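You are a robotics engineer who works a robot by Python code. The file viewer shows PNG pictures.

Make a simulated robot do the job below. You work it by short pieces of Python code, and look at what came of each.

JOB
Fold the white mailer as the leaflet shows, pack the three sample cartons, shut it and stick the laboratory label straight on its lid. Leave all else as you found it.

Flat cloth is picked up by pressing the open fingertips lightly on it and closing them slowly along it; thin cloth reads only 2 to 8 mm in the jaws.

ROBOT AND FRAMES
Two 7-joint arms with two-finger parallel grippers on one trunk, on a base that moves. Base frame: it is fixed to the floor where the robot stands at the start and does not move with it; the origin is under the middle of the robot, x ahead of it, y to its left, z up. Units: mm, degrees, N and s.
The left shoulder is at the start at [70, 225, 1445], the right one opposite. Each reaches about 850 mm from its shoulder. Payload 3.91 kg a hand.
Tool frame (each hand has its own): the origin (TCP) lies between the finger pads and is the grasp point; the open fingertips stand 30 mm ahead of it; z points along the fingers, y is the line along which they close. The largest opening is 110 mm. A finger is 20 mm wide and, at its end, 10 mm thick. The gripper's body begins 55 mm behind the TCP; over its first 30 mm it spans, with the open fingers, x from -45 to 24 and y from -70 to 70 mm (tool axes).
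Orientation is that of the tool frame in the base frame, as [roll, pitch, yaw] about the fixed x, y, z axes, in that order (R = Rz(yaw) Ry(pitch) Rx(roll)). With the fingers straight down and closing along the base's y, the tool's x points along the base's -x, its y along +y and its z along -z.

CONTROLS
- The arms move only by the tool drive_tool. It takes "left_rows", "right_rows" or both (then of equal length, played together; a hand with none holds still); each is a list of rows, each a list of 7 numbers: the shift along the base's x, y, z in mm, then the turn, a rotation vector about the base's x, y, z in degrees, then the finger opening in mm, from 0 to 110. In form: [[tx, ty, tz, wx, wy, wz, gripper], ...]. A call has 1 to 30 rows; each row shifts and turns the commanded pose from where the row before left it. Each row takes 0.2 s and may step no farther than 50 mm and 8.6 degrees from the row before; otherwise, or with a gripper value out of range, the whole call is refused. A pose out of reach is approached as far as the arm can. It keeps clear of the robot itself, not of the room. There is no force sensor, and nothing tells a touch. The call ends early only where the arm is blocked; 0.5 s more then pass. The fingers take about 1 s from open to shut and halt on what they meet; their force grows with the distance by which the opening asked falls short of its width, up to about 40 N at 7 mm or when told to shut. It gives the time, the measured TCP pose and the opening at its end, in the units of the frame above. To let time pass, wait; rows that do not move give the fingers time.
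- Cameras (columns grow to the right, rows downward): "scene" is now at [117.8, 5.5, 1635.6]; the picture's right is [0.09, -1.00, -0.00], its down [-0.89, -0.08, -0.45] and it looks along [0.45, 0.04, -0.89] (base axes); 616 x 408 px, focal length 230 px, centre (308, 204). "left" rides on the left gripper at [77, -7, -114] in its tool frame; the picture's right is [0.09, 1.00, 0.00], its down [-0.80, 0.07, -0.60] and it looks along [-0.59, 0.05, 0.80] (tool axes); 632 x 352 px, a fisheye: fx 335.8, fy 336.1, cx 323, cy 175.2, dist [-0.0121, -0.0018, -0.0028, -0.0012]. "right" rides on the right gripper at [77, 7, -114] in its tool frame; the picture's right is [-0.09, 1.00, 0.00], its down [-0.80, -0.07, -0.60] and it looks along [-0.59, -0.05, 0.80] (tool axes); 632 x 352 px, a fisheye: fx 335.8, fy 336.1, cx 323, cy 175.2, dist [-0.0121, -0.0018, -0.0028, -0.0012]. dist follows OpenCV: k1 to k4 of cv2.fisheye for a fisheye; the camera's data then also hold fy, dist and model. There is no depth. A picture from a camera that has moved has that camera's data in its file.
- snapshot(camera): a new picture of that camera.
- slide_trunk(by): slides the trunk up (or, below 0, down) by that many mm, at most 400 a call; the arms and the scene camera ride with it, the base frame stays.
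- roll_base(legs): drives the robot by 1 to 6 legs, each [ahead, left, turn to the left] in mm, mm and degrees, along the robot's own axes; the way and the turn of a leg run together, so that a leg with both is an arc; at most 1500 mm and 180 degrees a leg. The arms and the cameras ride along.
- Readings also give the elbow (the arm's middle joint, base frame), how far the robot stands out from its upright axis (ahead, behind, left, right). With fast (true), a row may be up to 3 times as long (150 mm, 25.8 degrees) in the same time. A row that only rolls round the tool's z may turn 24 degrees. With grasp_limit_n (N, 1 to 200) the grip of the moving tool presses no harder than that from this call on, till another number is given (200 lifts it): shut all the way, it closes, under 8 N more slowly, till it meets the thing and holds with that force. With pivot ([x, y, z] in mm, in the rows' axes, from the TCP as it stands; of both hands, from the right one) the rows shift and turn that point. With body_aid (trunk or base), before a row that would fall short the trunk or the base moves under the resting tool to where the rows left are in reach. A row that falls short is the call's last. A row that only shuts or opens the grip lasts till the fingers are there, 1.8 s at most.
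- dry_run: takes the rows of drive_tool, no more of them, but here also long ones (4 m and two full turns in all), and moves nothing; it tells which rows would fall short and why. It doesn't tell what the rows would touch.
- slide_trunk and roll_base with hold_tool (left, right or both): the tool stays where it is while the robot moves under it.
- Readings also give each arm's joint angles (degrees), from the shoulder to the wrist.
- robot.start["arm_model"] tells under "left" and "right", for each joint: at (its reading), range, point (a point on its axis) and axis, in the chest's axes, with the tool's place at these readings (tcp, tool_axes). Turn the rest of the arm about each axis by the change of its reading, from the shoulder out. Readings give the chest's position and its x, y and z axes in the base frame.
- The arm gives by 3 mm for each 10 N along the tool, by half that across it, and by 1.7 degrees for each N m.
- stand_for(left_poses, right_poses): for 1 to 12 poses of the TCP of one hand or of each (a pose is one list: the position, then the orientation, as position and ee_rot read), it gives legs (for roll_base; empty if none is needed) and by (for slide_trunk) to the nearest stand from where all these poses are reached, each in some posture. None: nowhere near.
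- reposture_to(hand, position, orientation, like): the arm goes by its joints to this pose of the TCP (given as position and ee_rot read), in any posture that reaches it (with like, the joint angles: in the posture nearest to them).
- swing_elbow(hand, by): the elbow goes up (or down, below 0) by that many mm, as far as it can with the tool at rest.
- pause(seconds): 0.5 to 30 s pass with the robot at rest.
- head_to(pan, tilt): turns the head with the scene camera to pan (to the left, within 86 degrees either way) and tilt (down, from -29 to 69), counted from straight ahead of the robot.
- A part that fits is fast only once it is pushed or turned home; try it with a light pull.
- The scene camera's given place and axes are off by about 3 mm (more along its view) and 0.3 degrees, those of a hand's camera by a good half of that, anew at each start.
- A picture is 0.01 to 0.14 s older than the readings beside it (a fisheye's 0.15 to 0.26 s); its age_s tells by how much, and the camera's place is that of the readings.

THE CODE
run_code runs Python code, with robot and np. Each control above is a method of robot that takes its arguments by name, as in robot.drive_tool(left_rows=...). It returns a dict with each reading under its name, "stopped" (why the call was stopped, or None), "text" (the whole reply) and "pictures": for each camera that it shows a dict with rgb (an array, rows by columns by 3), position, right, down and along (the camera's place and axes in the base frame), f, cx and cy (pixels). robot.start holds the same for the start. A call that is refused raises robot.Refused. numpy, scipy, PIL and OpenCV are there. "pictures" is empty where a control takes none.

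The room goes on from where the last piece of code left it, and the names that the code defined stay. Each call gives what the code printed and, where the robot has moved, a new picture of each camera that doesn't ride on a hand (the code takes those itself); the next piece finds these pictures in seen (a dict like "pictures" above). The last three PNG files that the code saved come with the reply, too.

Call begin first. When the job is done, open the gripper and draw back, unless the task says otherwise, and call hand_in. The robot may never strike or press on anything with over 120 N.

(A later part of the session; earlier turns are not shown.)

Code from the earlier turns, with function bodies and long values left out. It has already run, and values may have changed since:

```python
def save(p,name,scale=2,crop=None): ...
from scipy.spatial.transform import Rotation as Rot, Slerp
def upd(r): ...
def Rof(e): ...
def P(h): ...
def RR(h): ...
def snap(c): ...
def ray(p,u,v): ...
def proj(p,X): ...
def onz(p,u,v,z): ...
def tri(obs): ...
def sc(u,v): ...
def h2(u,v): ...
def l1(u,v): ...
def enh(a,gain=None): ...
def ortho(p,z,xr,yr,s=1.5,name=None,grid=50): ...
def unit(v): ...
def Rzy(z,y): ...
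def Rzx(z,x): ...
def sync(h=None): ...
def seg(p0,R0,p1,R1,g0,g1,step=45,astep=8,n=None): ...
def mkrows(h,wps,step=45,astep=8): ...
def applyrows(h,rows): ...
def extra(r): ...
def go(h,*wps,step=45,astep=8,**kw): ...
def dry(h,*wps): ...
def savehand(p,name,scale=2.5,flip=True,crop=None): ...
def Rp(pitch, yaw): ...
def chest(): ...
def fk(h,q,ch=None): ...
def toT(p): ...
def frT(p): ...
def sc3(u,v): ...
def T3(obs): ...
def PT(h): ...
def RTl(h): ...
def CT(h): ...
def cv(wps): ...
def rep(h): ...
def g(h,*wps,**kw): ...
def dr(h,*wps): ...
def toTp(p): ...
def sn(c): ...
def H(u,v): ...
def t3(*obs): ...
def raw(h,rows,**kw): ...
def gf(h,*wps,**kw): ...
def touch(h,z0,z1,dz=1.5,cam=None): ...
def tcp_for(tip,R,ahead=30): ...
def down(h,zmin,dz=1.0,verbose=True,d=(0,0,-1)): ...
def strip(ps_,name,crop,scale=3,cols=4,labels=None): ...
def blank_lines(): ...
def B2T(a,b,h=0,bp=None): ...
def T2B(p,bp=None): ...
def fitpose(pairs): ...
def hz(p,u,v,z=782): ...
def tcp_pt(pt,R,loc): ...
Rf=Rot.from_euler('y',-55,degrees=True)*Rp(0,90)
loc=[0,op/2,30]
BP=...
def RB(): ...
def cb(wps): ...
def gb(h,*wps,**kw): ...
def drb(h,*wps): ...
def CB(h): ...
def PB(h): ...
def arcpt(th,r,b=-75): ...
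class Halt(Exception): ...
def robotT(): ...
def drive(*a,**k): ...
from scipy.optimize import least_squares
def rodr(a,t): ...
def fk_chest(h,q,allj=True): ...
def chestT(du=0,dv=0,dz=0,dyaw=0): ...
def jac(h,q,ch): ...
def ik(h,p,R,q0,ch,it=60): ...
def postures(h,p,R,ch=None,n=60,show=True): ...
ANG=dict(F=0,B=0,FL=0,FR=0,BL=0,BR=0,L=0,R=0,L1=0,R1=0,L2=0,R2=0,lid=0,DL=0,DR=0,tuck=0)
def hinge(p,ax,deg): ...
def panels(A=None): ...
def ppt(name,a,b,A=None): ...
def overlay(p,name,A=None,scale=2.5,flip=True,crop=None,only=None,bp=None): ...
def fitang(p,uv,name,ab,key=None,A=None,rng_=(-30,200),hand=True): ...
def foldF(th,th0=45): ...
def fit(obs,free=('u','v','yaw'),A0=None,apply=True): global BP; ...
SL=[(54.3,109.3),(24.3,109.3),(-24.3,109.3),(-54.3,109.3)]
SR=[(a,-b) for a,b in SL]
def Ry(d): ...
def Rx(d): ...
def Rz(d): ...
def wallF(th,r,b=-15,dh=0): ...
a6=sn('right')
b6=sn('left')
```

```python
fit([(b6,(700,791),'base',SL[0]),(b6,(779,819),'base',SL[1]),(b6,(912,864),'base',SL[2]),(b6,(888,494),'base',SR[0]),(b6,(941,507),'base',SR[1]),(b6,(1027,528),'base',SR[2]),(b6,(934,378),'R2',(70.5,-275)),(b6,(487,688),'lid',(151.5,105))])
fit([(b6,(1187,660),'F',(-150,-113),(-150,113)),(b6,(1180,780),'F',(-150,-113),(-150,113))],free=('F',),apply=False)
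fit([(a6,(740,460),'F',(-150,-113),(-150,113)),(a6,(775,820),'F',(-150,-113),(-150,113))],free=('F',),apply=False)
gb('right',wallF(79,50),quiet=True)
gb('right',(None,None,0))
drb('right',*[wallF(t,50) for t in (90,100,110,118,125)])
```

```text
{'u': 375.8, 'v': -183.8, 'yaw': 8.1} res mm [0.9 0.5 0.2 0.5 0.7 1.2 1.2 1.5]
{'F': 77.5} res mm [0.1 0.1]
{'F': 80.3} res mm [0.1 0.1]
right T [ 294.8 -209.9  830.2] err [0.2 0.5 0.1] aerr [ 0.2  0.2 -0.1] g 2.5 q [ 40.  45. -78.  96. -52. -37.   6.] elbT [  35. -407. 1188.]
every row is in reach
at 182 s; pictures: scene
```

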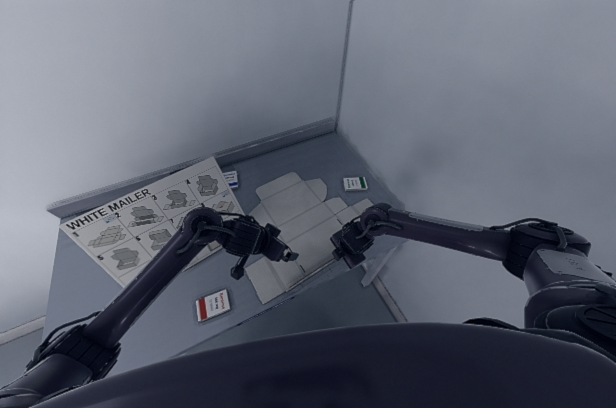

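```python
gb('right',*[wallF(t,50) for t in (85,92,100,108,115,120,125)],astep=5)
b7=sn('left'); overlay(b7,'l0.png',dict(F=125),only=['F','FL','base'])
gb('right',*[wallF(t,50) for t in (115,105,95,88)],astep=6,quiet=True)
gb('right',(None,None,40))
b8=sn('left'); overlay(b8,'l1.png',dict(F=88))
```

```text
right T [ 332.4 -204.1  822.2] err [-0.2  1.   0.2] aerr [0.1 0.2 0.1] g 2.6 q [  33.   -6.   -1.   34.  -54. -109.  -53.] elbT [ 135. -195. 1118.]
right T [ 301.6 -208.6  830.3] err [-0.8  0.7 -0.7] aerr [-0.   0.2  0.1] g 40.4 q [  2.   8.  -7.  87. -67. -81. -41.] elbT [ -27. -217. 1058.]
at 190 s; pictures: scene, l0.png, l1.png
```

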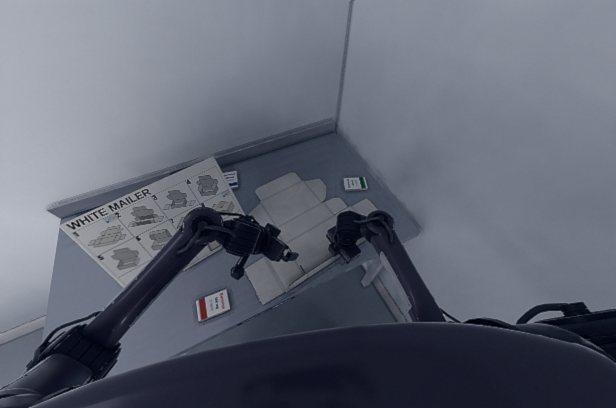

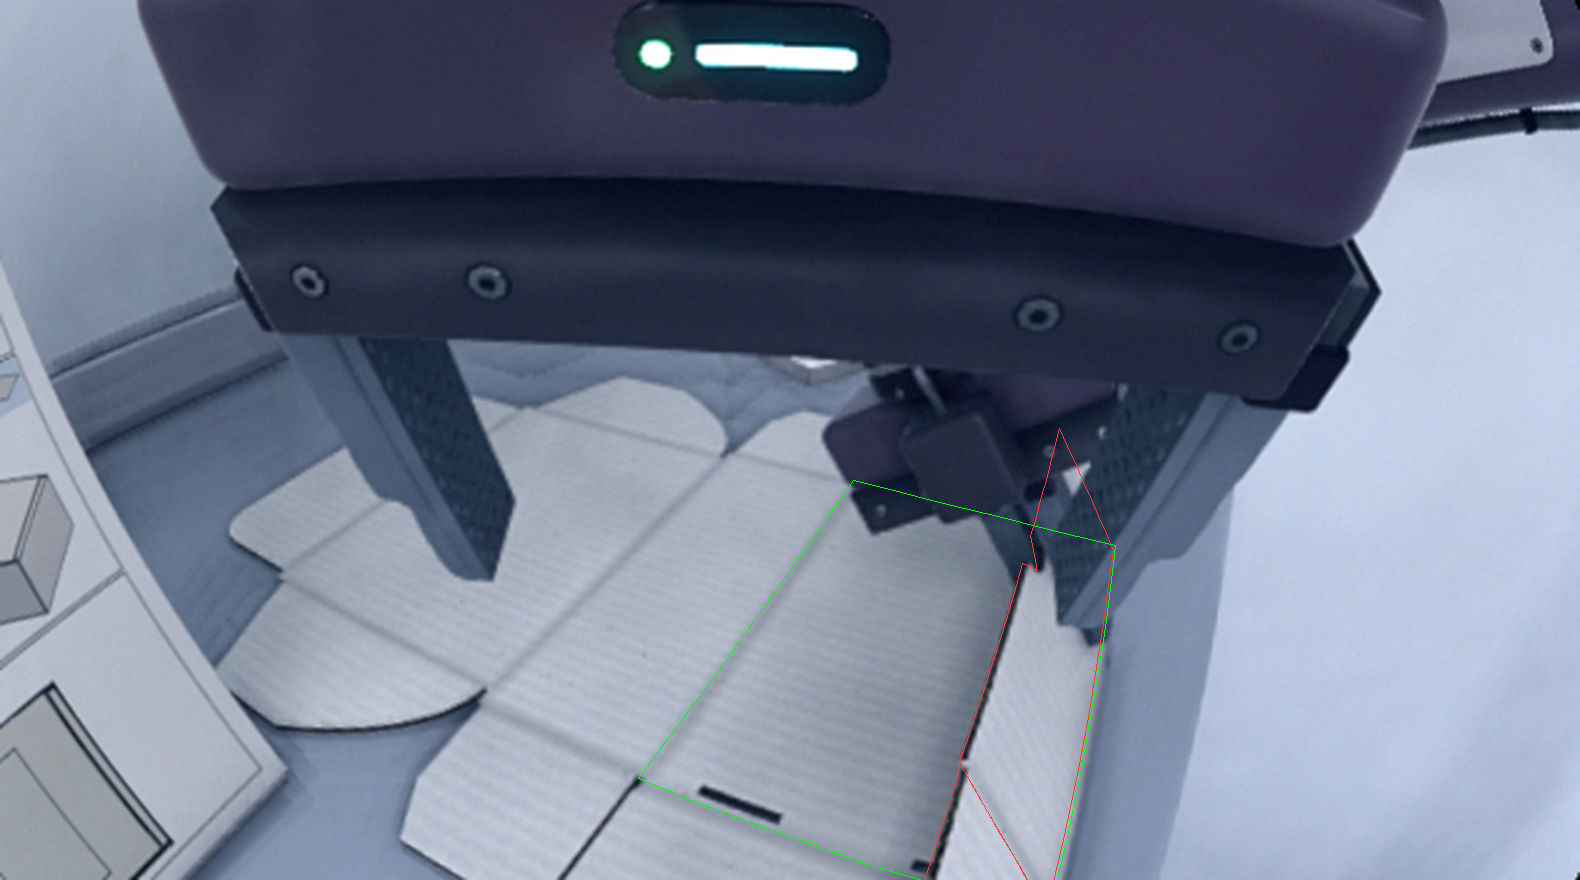

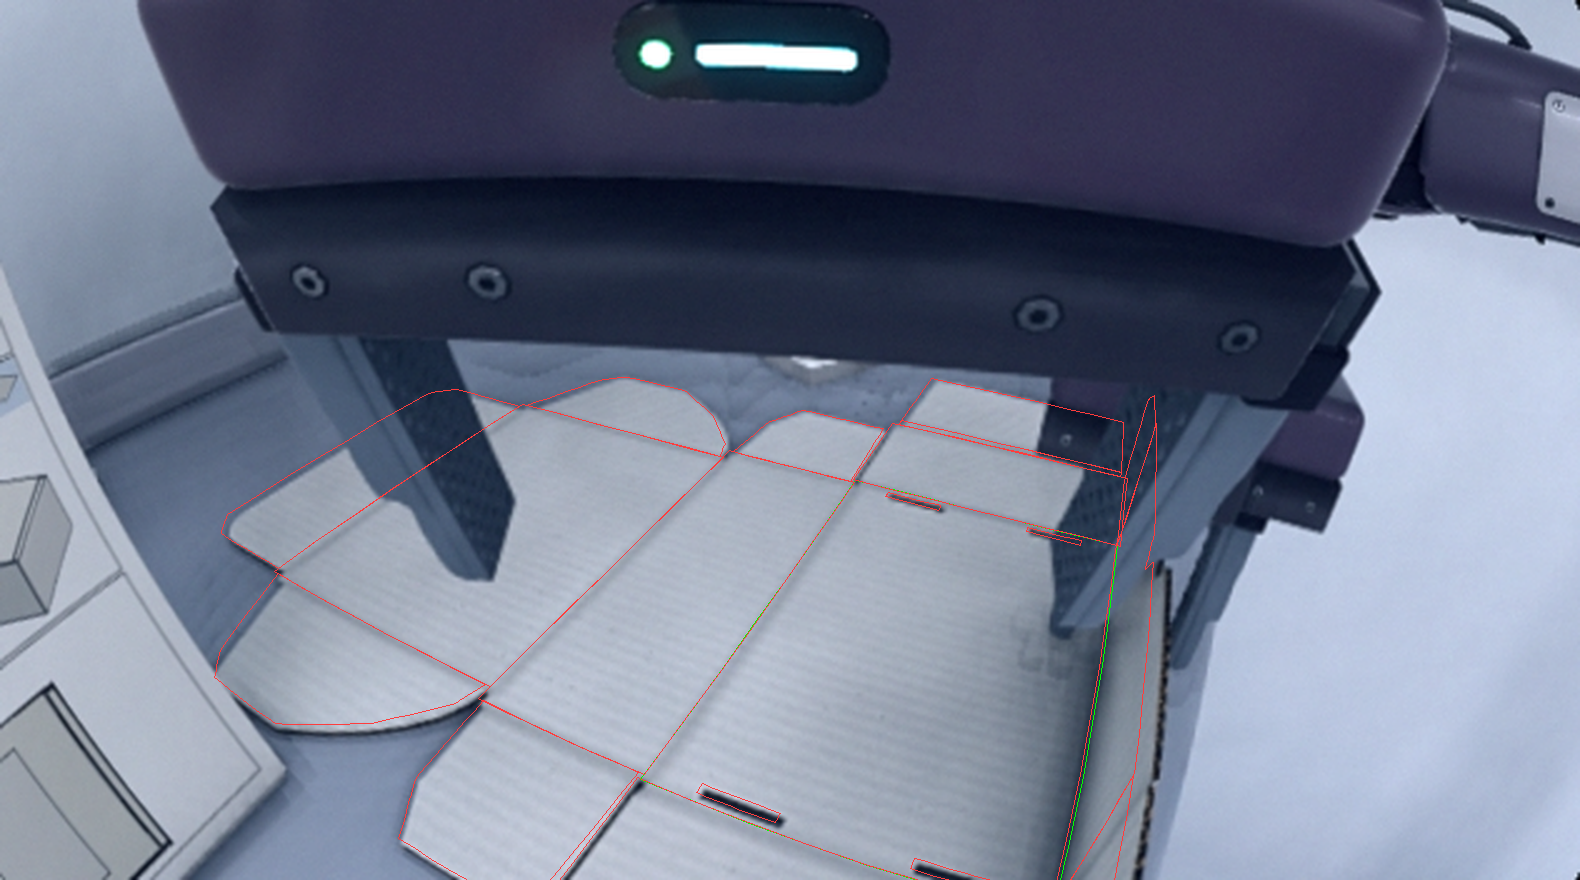

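```python
ANG['F']=84
gb('right',wallF(84,50),quiet=True); gb('right',(None,None,0),quiet=True)
BP=[340,-200,8.1]
gb('right',wallF(84,50,dh=1),step=15)
R0=Rzx([0,-1,0],[-1,0,0])
def fork(th,r=58,b=104,op=110,phi=None,t=None,off=0):
    phi=min(th,45) if phi is None else phi
    t=float(np.interp(th,[15,45],[12,0])) if t is None else t
    R=Rx(t)*Ry(-phi)*R0; a=np.radians(th)
    n=np.array([np.sin(a),0,-np.cos(a)])  # outer normal of the back wall
    pt=np.array([74.5+r*np.cos(a),b,-1.2+r*np.sin(a)])+n*(1.2+off+10*np.sin(np.radians(th-phi)))
    return (tcp_pt(pt,R,[0,op/2,30]),R,op)
def pinchB(th,op=0,r=45,b=125,gam=30,back=0):
    R=Ry(-th)*Rz(-gam)*R0; a=np.radians(th)
    pt=np.array([74.5+r*np.cos(a),b,-1.2+r*np.sin(a)])
    return (tcp_pt(pt,R,[0,0,30+back]),R,op)
f0=fork(13.5); print(f0[0],B2T(*f0[0]))
pre=(f0[0]+f0[1].apply([0,0,-100]),f0[1],110)
drb('left',(pre[0]+[-40,0,70],pre[1]),pre,f0,*[fork(t) for t in (30,45,60,88)])
print(CT('left'),B2T(*pre[0]))
for w in (pre,f0,fork(88),pinchB(75),pinchB(130)):
    print('--'); postures('left',*cb([w])[0][:2],n=25)
```

```text
right T [ 261.9 -225.   833.6] err [-1.3  1.1  1.9] aerr [-0.1  0.1  0.1] g 2.4 q [ -6.  15.  -7.  97. -66. -73. -40.] elbT [ -78. -240. 1066.]
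[118.3 122.2  69.7] [439.9 -62.3 851.7]
every row is in reach
[360.8 -17.7 952. ] [426.2  34.5 872.5]
--
[  8.   2.  25.  55. -84. -12.  49.] elb [ 139.  259. 1060.]
[  5.  11.   8.  60. -75.   4.  57.] elb [ 138.  303. 1063.]
[  4.  22. -12.  66. -60.  20.  68.] elb [ 148.  352. 1078.]
[  6.  30. -25.  70. -47.  28.  79.] elb [ 162.  383. 1094.]
[ 14.  42. -52.  74. -18.  36. 100.] elb [ 199.  418. 1131.]
[ 21.  45. -66.  75.  -5.  38. 110.] elb [ 219.  424. 1147.]
[ 30.  46. -83.  75.  10.  37. 121.] elb [ 244.  422. 1164.]
--
[ 21. -14.  51.  37. -76. -41.  24.] elb [ 172.  171. 1083.]
[ 18. -10.  38.  38. -75. -30.  30.] elb [ 171.  189. 1077.]
[ 15.  -1.  12.  42. -70.  -6.  43.] elb [ 172.  229. 1071.]
[ 15.  13. -23.  52. -51.  20.  67.] elb [ 186.  290. 1076.]
[ 18.  21. -41.  57. -35.  29.  83.] elb [ 204.  320. 1088.]
[ 25.  27. -62.  61. -13.  34. 102.] elb [ 231.  341. 1109.]
[  54.  -21.  117.   44.   68.  -75. -133.] elb [ 270.  109. 1178.]
--
[  6. -10.  27.  50. -84. -10.   5.] elb [ 111.  203. 1061.]
[  3.  -5.  14.  53. -78.   2.  10.] elb [ 108.  229. 1057.]
[  2.   4.  -4.  59. -67.  17.  20.] elb [ 112.  270. 1056.]
[  3.  15. -24.  65. -48.  31.  35.] elb [ 129.  318. 1064.]
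[  5.  22. -38.  69. -31.  37.  48.] elb [ 148.  346. 1075.]
[ 26.  33. -87.  70.  25.  38.  90.] elb [ 231.  364. 1118.]
--
[ 14. -17.  41.  57. -77. -54. -25.] elb [ 136.  162. 1076.]
[ 11. -10.  26.  58. -75. -41. -16.] elb [ 135.  198. 1066.]
[  9.   3.   2.  61. -69. -20.  -3.] elb [ 147.  258. 1062.]
[ 10.  12. -12.  63. -62.  -8.   5.] elb [ 161.  292. 1068.]
[ 14.  21. -30.  67. -52.   4.  17.] elb [ 187.  331. 1084.]
[ 20.  29. -48.  70. -40.  12.  29.] elb [ 216.  357. 1106.]
[ 31.  36. -71.  72. -22.  19.  45.] elb [ 255.  372. 1140.]
[  47.   37. -100.   74.   -0.   22.   64.] elb [ 298.  365. 1179.]
[  54.   35. -114.   73.   11.   21.   73.] elb [ 317.  351. 1198.]
--
[-15. -23.  21.  79. -53. -19. -84.] elb [  -6.  169. 1081.]
[-18. -13.   8.  80. -45. -11. -74.] elb [  -7.  216. 1069.]
[-13.  16. -28.  84. -16.   3. -43.] elb [  55.  341. 1066.]
[ -5.  25. -44.  85.  -3.   5. -31.] elb [  99.  372. 1077.]
[ 13.  34. -74.  84.  18.   2. -10.] elb [ 181.  388. 1104.]
[ 20.  35. -86.  83.  25.   0.  -3.] elb [ 210.  384. 1115.]
[  31.   35. -103.   82.   34.   -4.    6.] elb [ 247.  369. 1132.]
[  40.   32. -117.   81.   41.   -8.   14.] elb [ 275.  350. 1147.]
[  54.   22. -144.   78.   54.  -21.   30.] elb [ 318.  291. 1177.]
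at 192 s; pictures: scene
```

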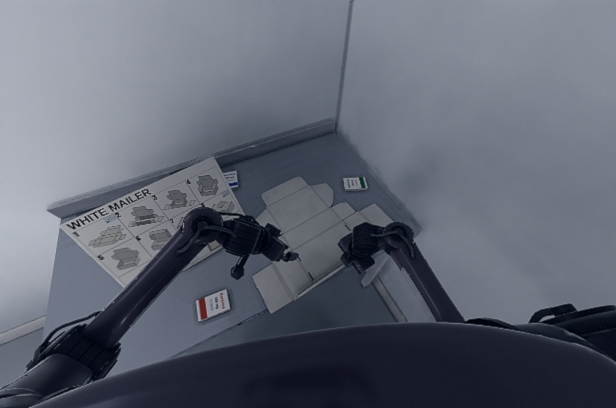

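```python
gb('left',([20,230,190],),(pre[0]+[-40,0,70],pre[1]))
gb('left',pre,step=25)
b8=sn('left'); overlay(b8,'l0.png')
gb('right',wallF(84,50,dh=70),step=15)
b9=sn('left'); savehand(b9,'l1.png')
```

```text
left T [387.   27.6 942.5] err [ 0.4 -1.3 -0. ] aerr [ 0.2 -0.1  0.3] g 110.2 q [ -8.  33. -16.  94. -44.  18.  87.] elbT [ 110.  418. 1104.]
left T [428.6  33.4 869. ] err [ 2.5 -1.2 -3.5] aerr [0.1 0.1 0.1] g 110.2 q [  5.  30. -25.  70. -47.  28.  78.] elbT [ 158.  384. 1095.]
right T [ 262.8 -225.6  902.5] err [-0.4  0.5  1.8] aerr [-0.1  0.2  0.1] g 2.4 q [-14.  -6.   6. 113. -35. -93. -88.] elbT [ -91. -127. 1064.]
at 200 s; pictures: scene, l0.png, l1.png
```

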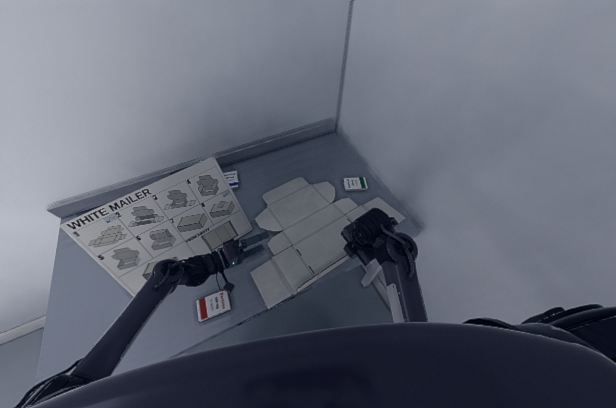

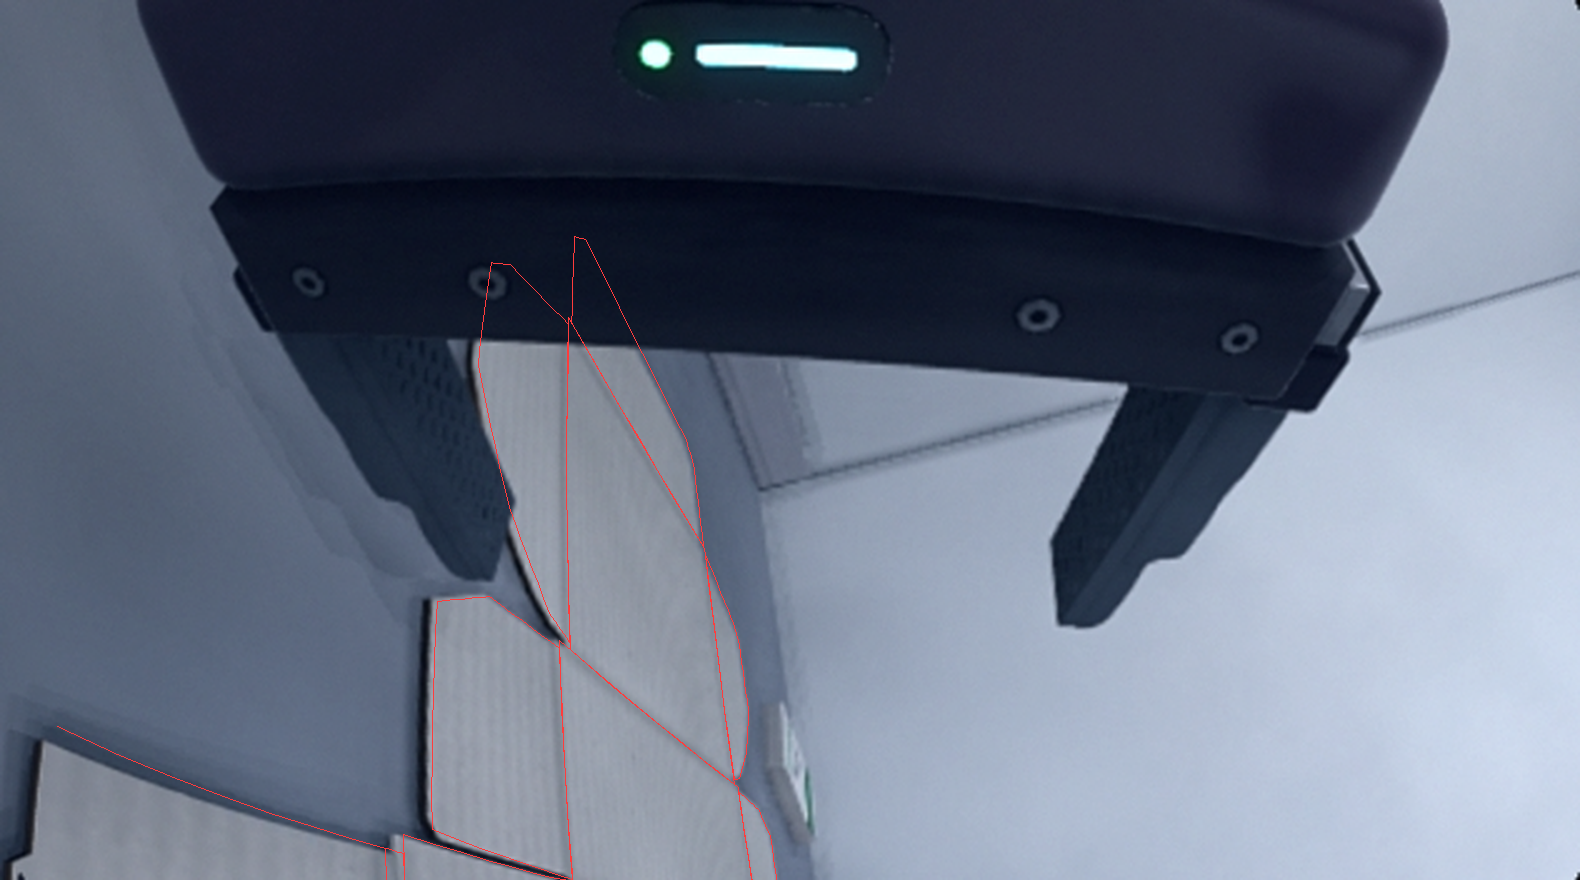

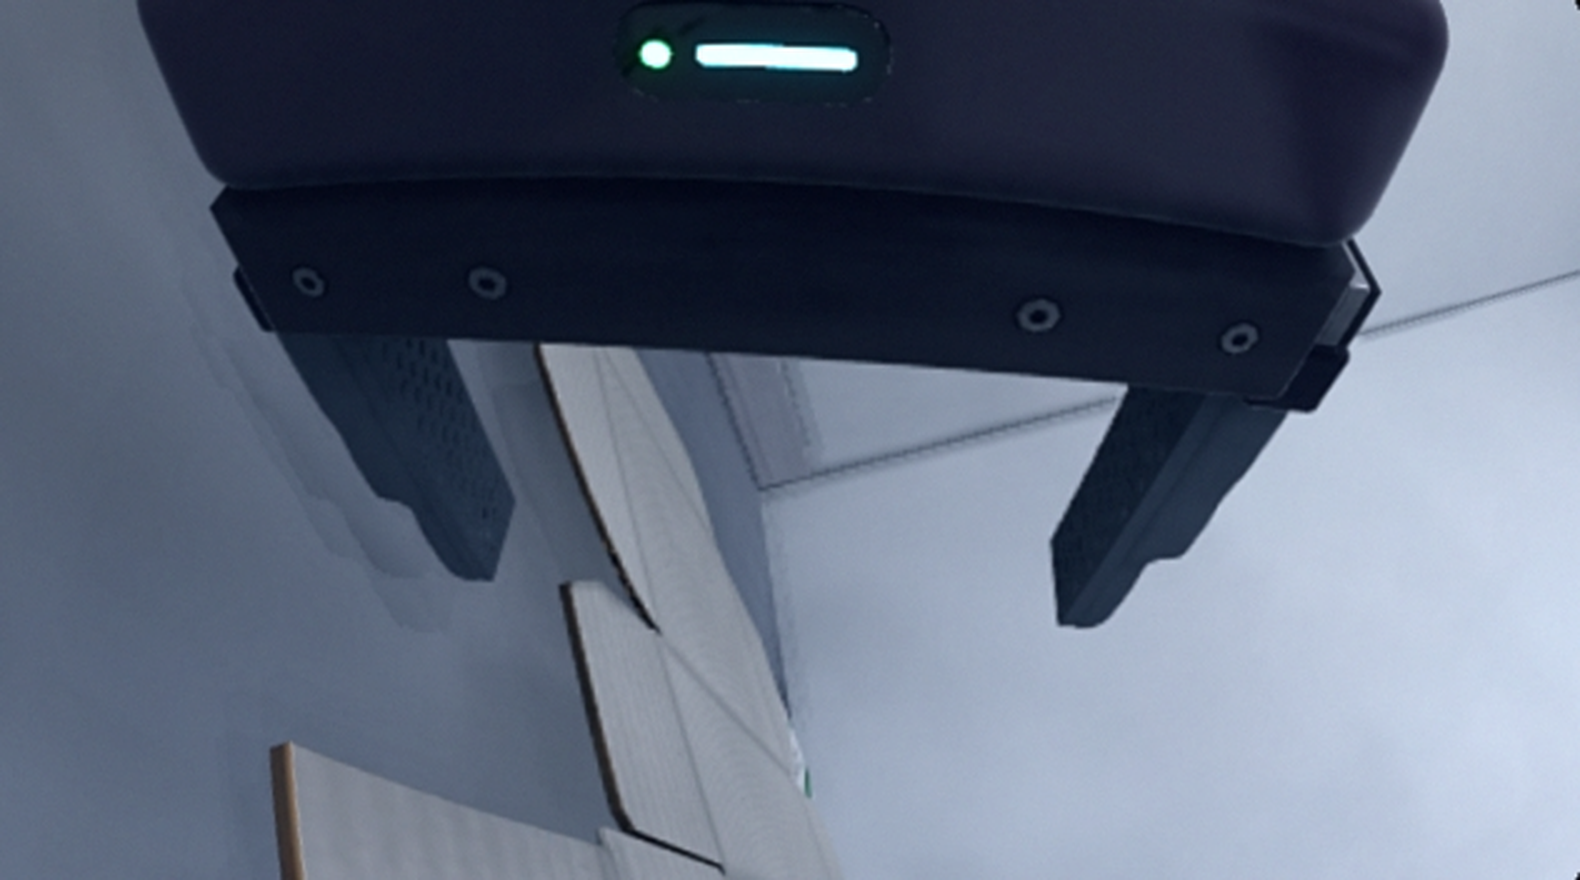

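```python
def onB(p,uv,axis,val,hand=True):
    o,d=ray(p,*(H(*uv) if hand else uv)); o2=T2B(o); d2=T2B(o+d)-o2
    return o2+d2*(val-o2[axis])/d2[axis]
print(onB(b9,(570,583),1,183),onB(b9,(283,744),1,275))
gb('left',(f0[0]+f0[1].apply([0,0,-50])+[0,0,2],),(f0[0]+[0,0,3],),step=15)
b9=sn('left'); savehand(b9,'l0.png',2)
gb('right',wallF(84,50,dh=0),step=12)
b9=sn('left'); overlay(b9,'l1.png',dict(B=15))
```

```text
[129.8 183.   35. ] [ 65.8 275.   44. ]
left T [440.4 -63.7 853.2] err [ 0.5 -1.4 -1.5] aerr [ 0.1  0.  -0. ] g 110.2 q [ 15.  18. -32.  57. -42.  24.  75.] elbT [ 196.  309. 1083.]
right T [ 260.6 -225.5  832.3] err [-2.5  0.6  1.6] aerr [0.2 0.  0.1] g 2.4 q [-14.   3.  -0. 101. -32. -80. -82.] elbT [-107. -168. 1063.]
at 204 s; pictures: scene, l0.png, l1.png
```

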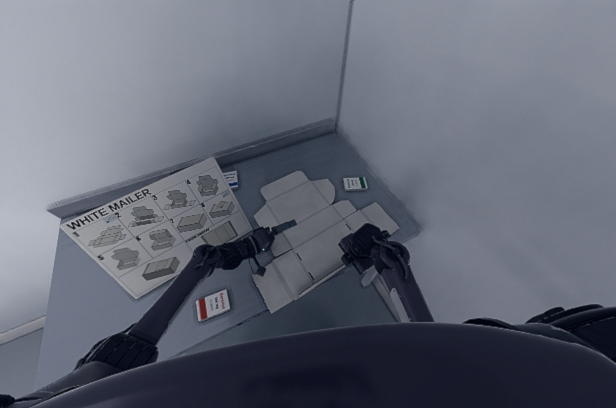

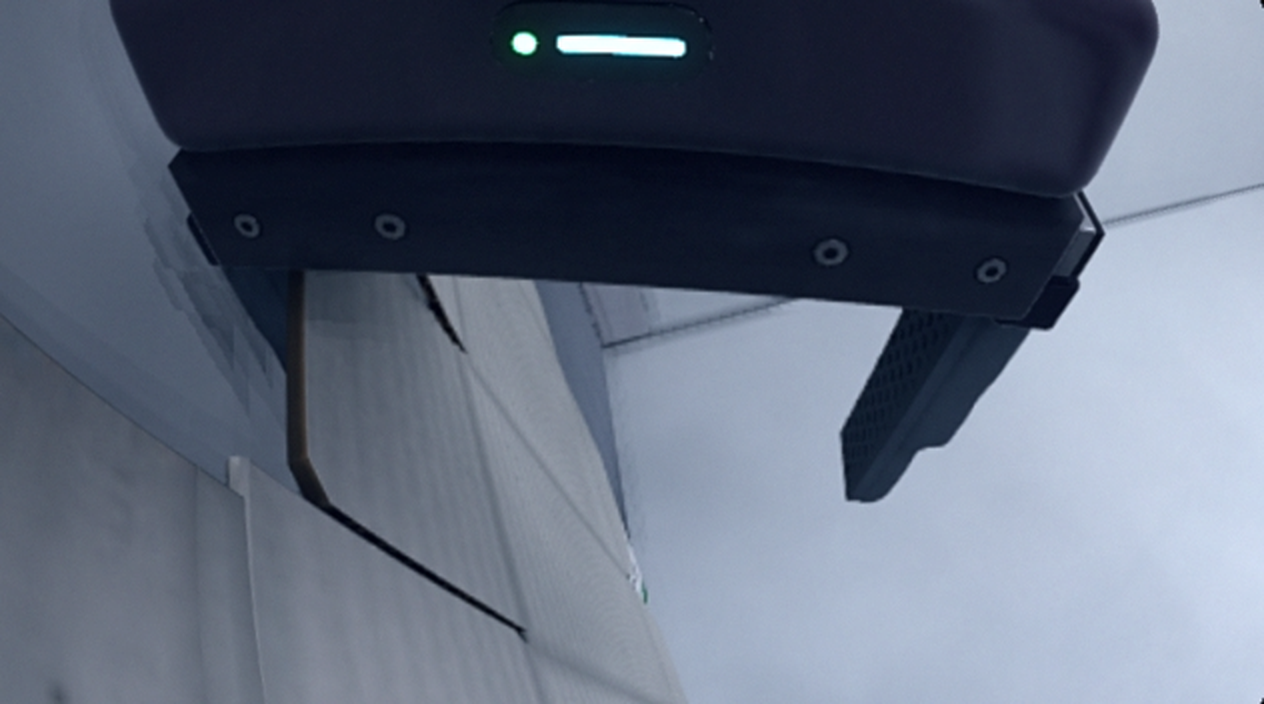

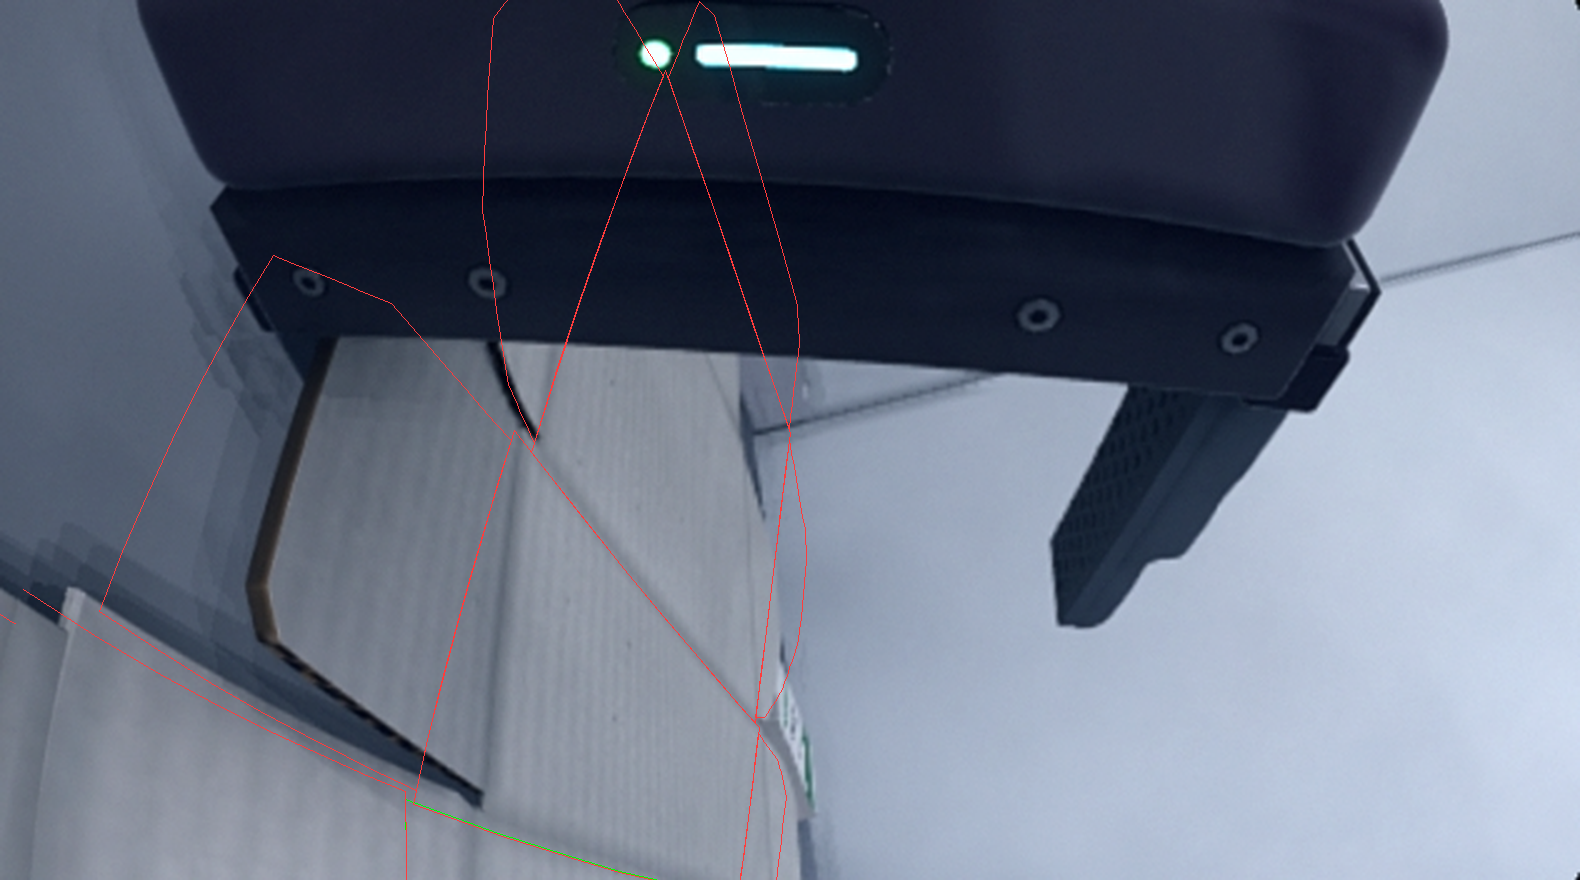

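```python
gb('right',(None,None,40),quiet=True)
Rhr=Rp(10,90)
w=[wallF(84,135),(tcp_for([-4,-45,100],Rhr),Rhr,70),(tcp_for([-4,-45,20],Rhr),)]
drb('right',*w)
gb('right',*w,step=30)
gb('right',(tcp_for([-4,-45,6],Rhr),),step=8,quiet=True)
cr=down('right',800); print(T2B(cr))
g('right',(cr+[0,0,-8],))
a9=sn('right'); overlay(a9,'r.png',dict(B=15,BL=12))
b9=sn('left'); overlay(b9,'l.png',dict(B=15,BL=12))
```

```text
every row is in reach
right T [ 341.  -250.2  829.8] err [-2.1  0.1 -1.7] aerr [ 0.2  0.  -0. ] g 69.8 q [   6.   -8.    9.   81.  -10.  -91. -113.] elbT [  14. -150. 1063.]
right contact [(816.5, 816.4), (815.5, 816.4)]
[ -4.  -50.2  34.5]
right T [ 341.5 -249.9  814.5] err [-1.6  0.4  6. ] aerr [-0.   0.1 -0.1] g 69.8 q [   7.   -7.    9.   77.  -10.  -88. -113.] elbT [  13. -154. 1067.]
at 210 s; pictures: scene, r.png, l.png
```

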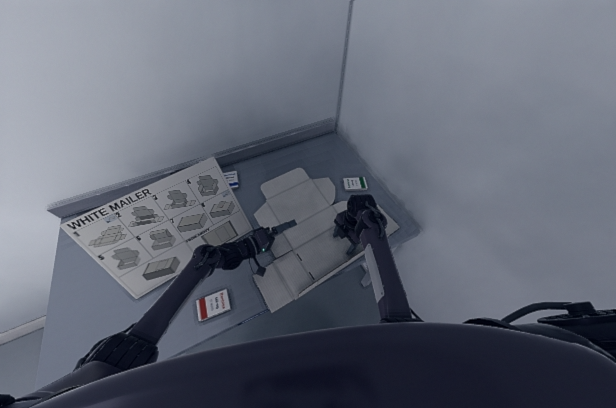

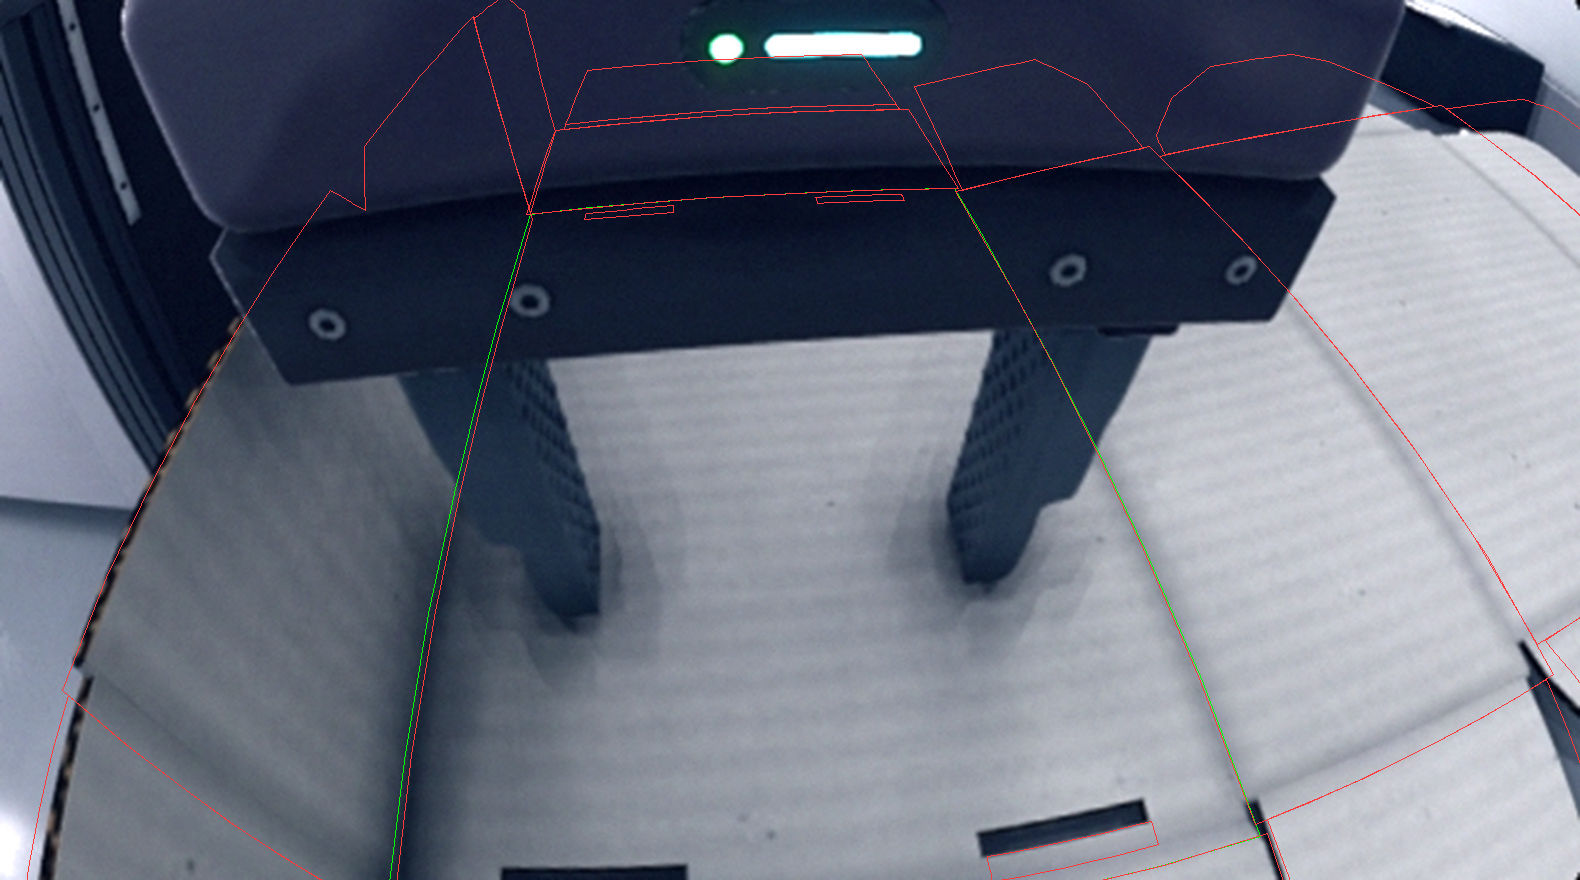

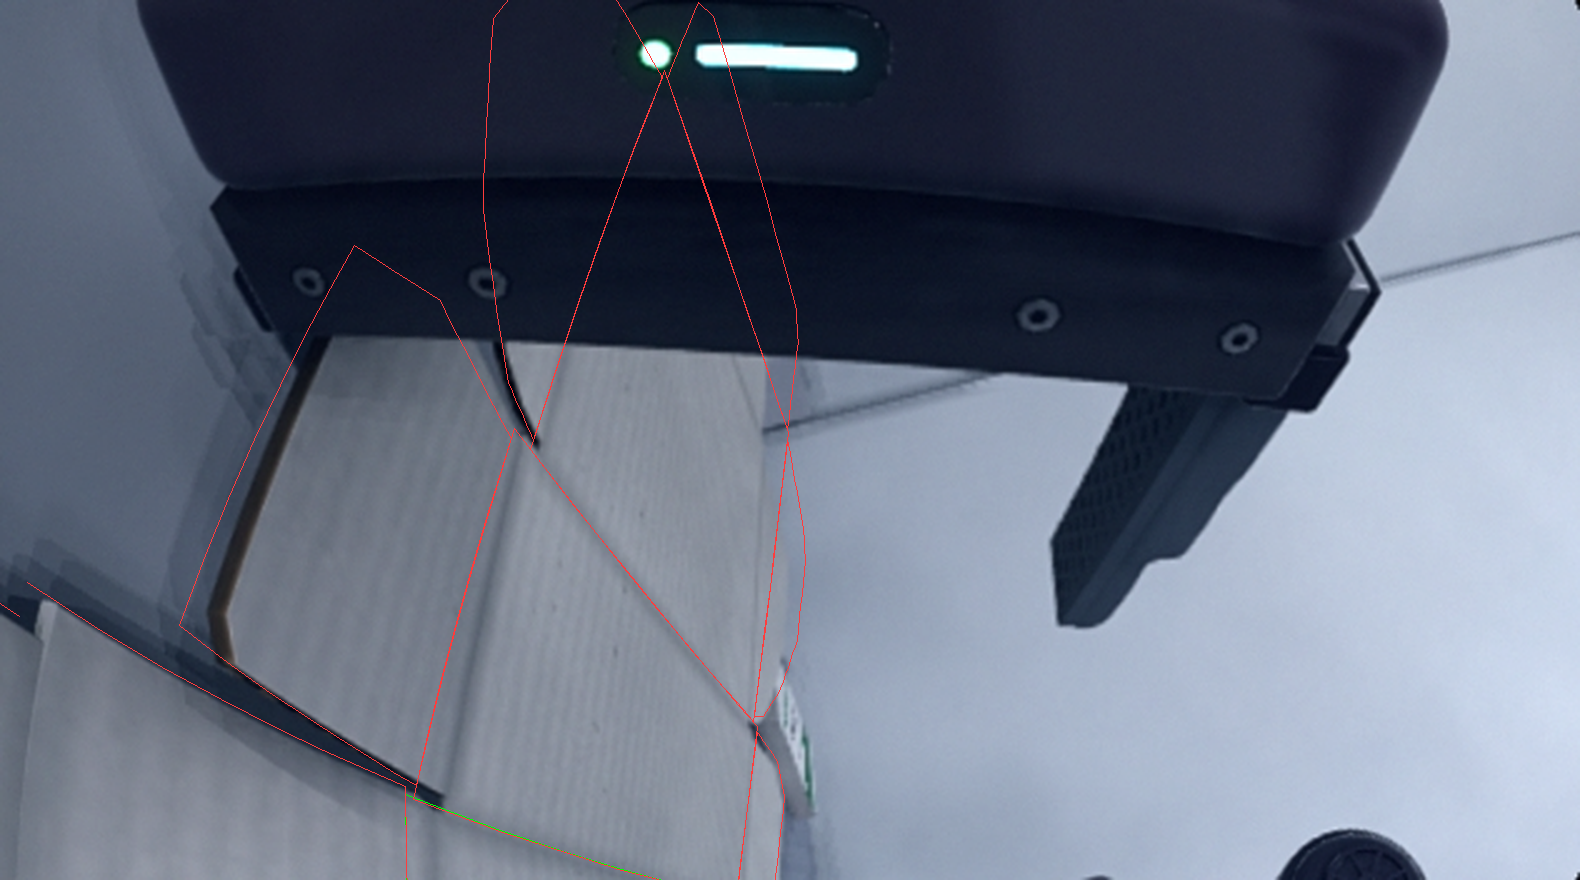

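```python
g('right',(CT('right')+[0,0,-3],),quiet=True)
gb('left',*[fork(t) for t in (20,27,35,42,50)],step=12,astep=6)
a9=sn('right'); overlay(a9,'r.png',dict(B=50))
b9=sn('left'); overlay(b9,'l.png',dict(B=50))
```

```text
left T [396.3 -58.8 861.7] err [ 1.4 -1.9 -1.1] aerr [-0.1 -0.   0.7] g 110.2 q [ 11.  20. -39.  59. -33.  41.  46.] elbT [ 173.  328. 1080.]
at 213 s; pictures: scene, r.png, l.png
```

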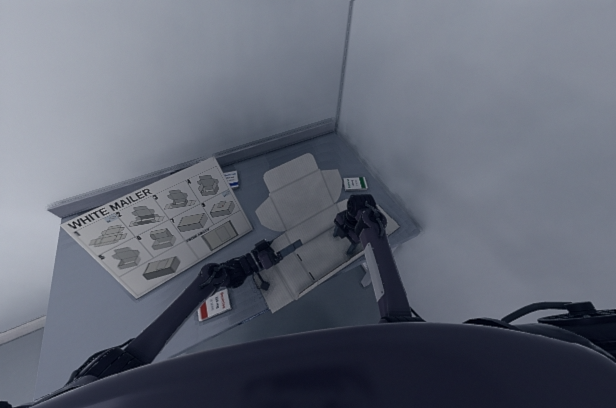

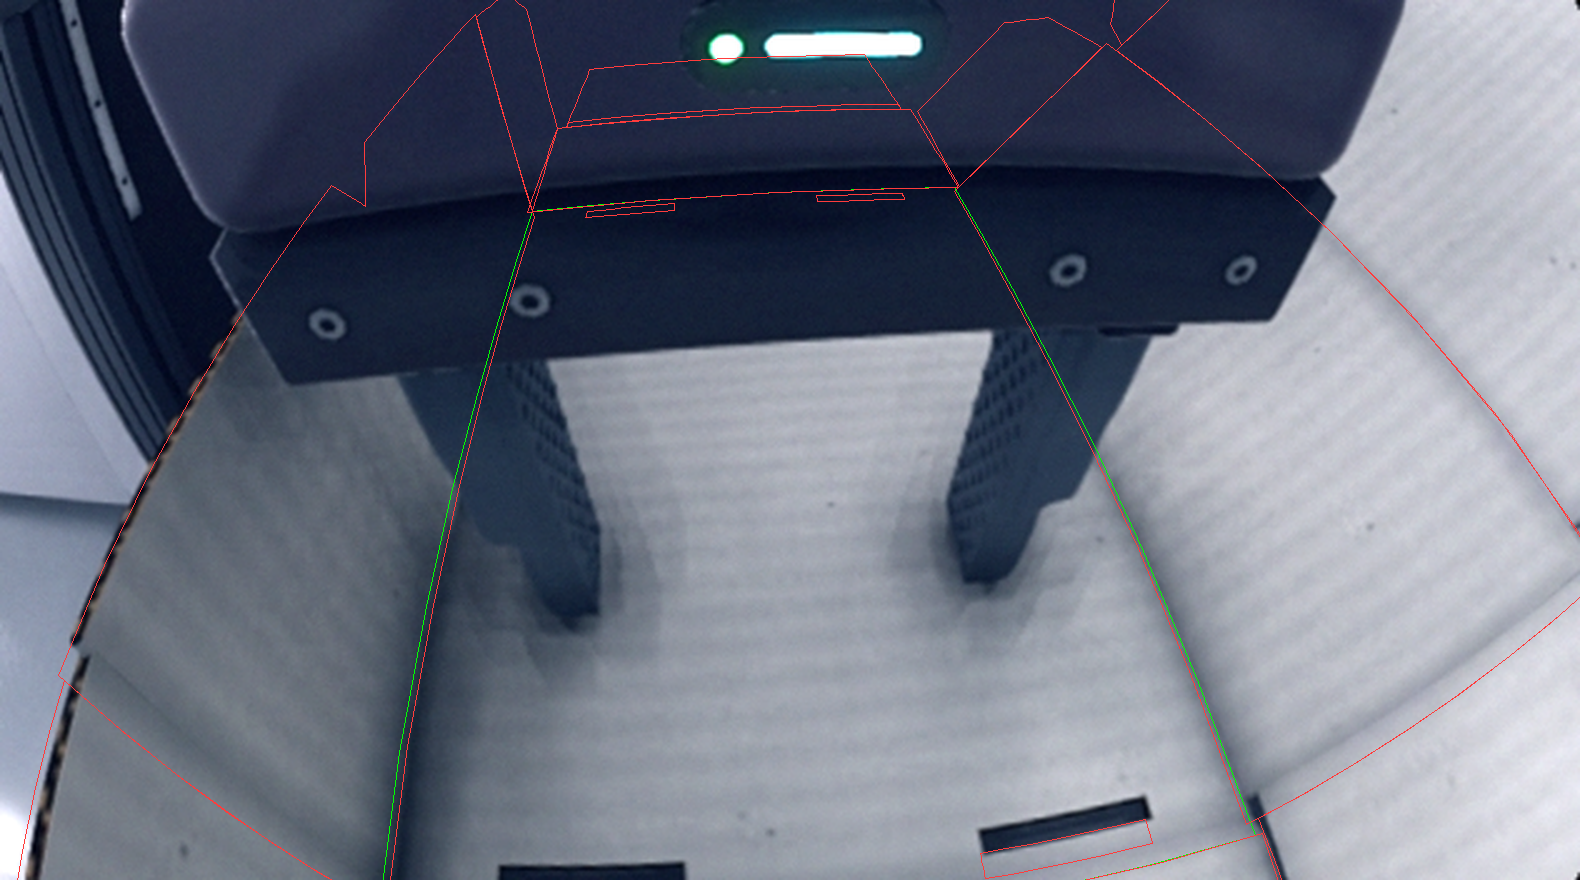

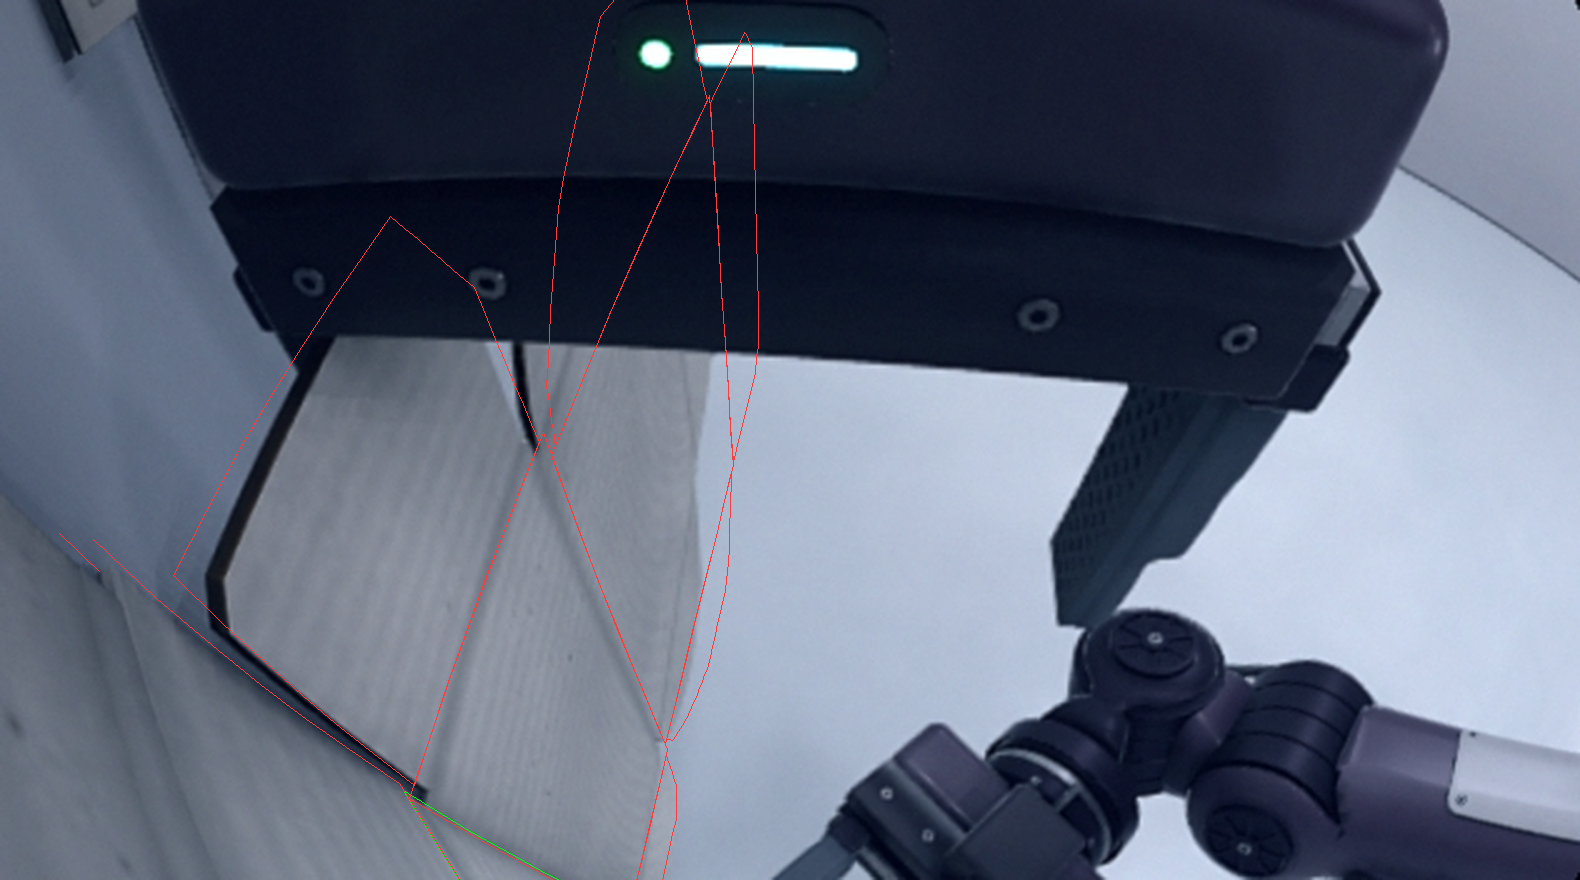

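```python
gb('left',*[fork(t) for t in (58,66,74,82,88,93)],step=12,astep=6)
b9=sn('left'); overlay(b9,'l0.png',dict(B=90))
gb('left',*[fork(t) for t in (85,75,65,55,45,38)],step=12,astep=6)
b10=sn('left'); overlay(b10,'l1.png',dict(B=50))
a9=sn('right'); overlay(a9,'r.png',dict(B=50))
```

```text
left T [363.3 -62.5 880.2] err [ 1.4 -1.   2.1] aerr [-0.1 -0.6  0.3] g 110.2 q [  4.  22. -37.  70. -32.  36.  46.] elbT [ 144.  345. 1076.]
left T [406.6 -59.1 859.4] err [-1.  -1.9 -0.9] aerr [-0.   0.   0.1] g 110.2 q [ 12.  20. -38.  58. -36.  37.  52.] elbT [ 181.  325. 1081.]
at 216 s; pictures: scene, l0.png, l1.png, r.png
```

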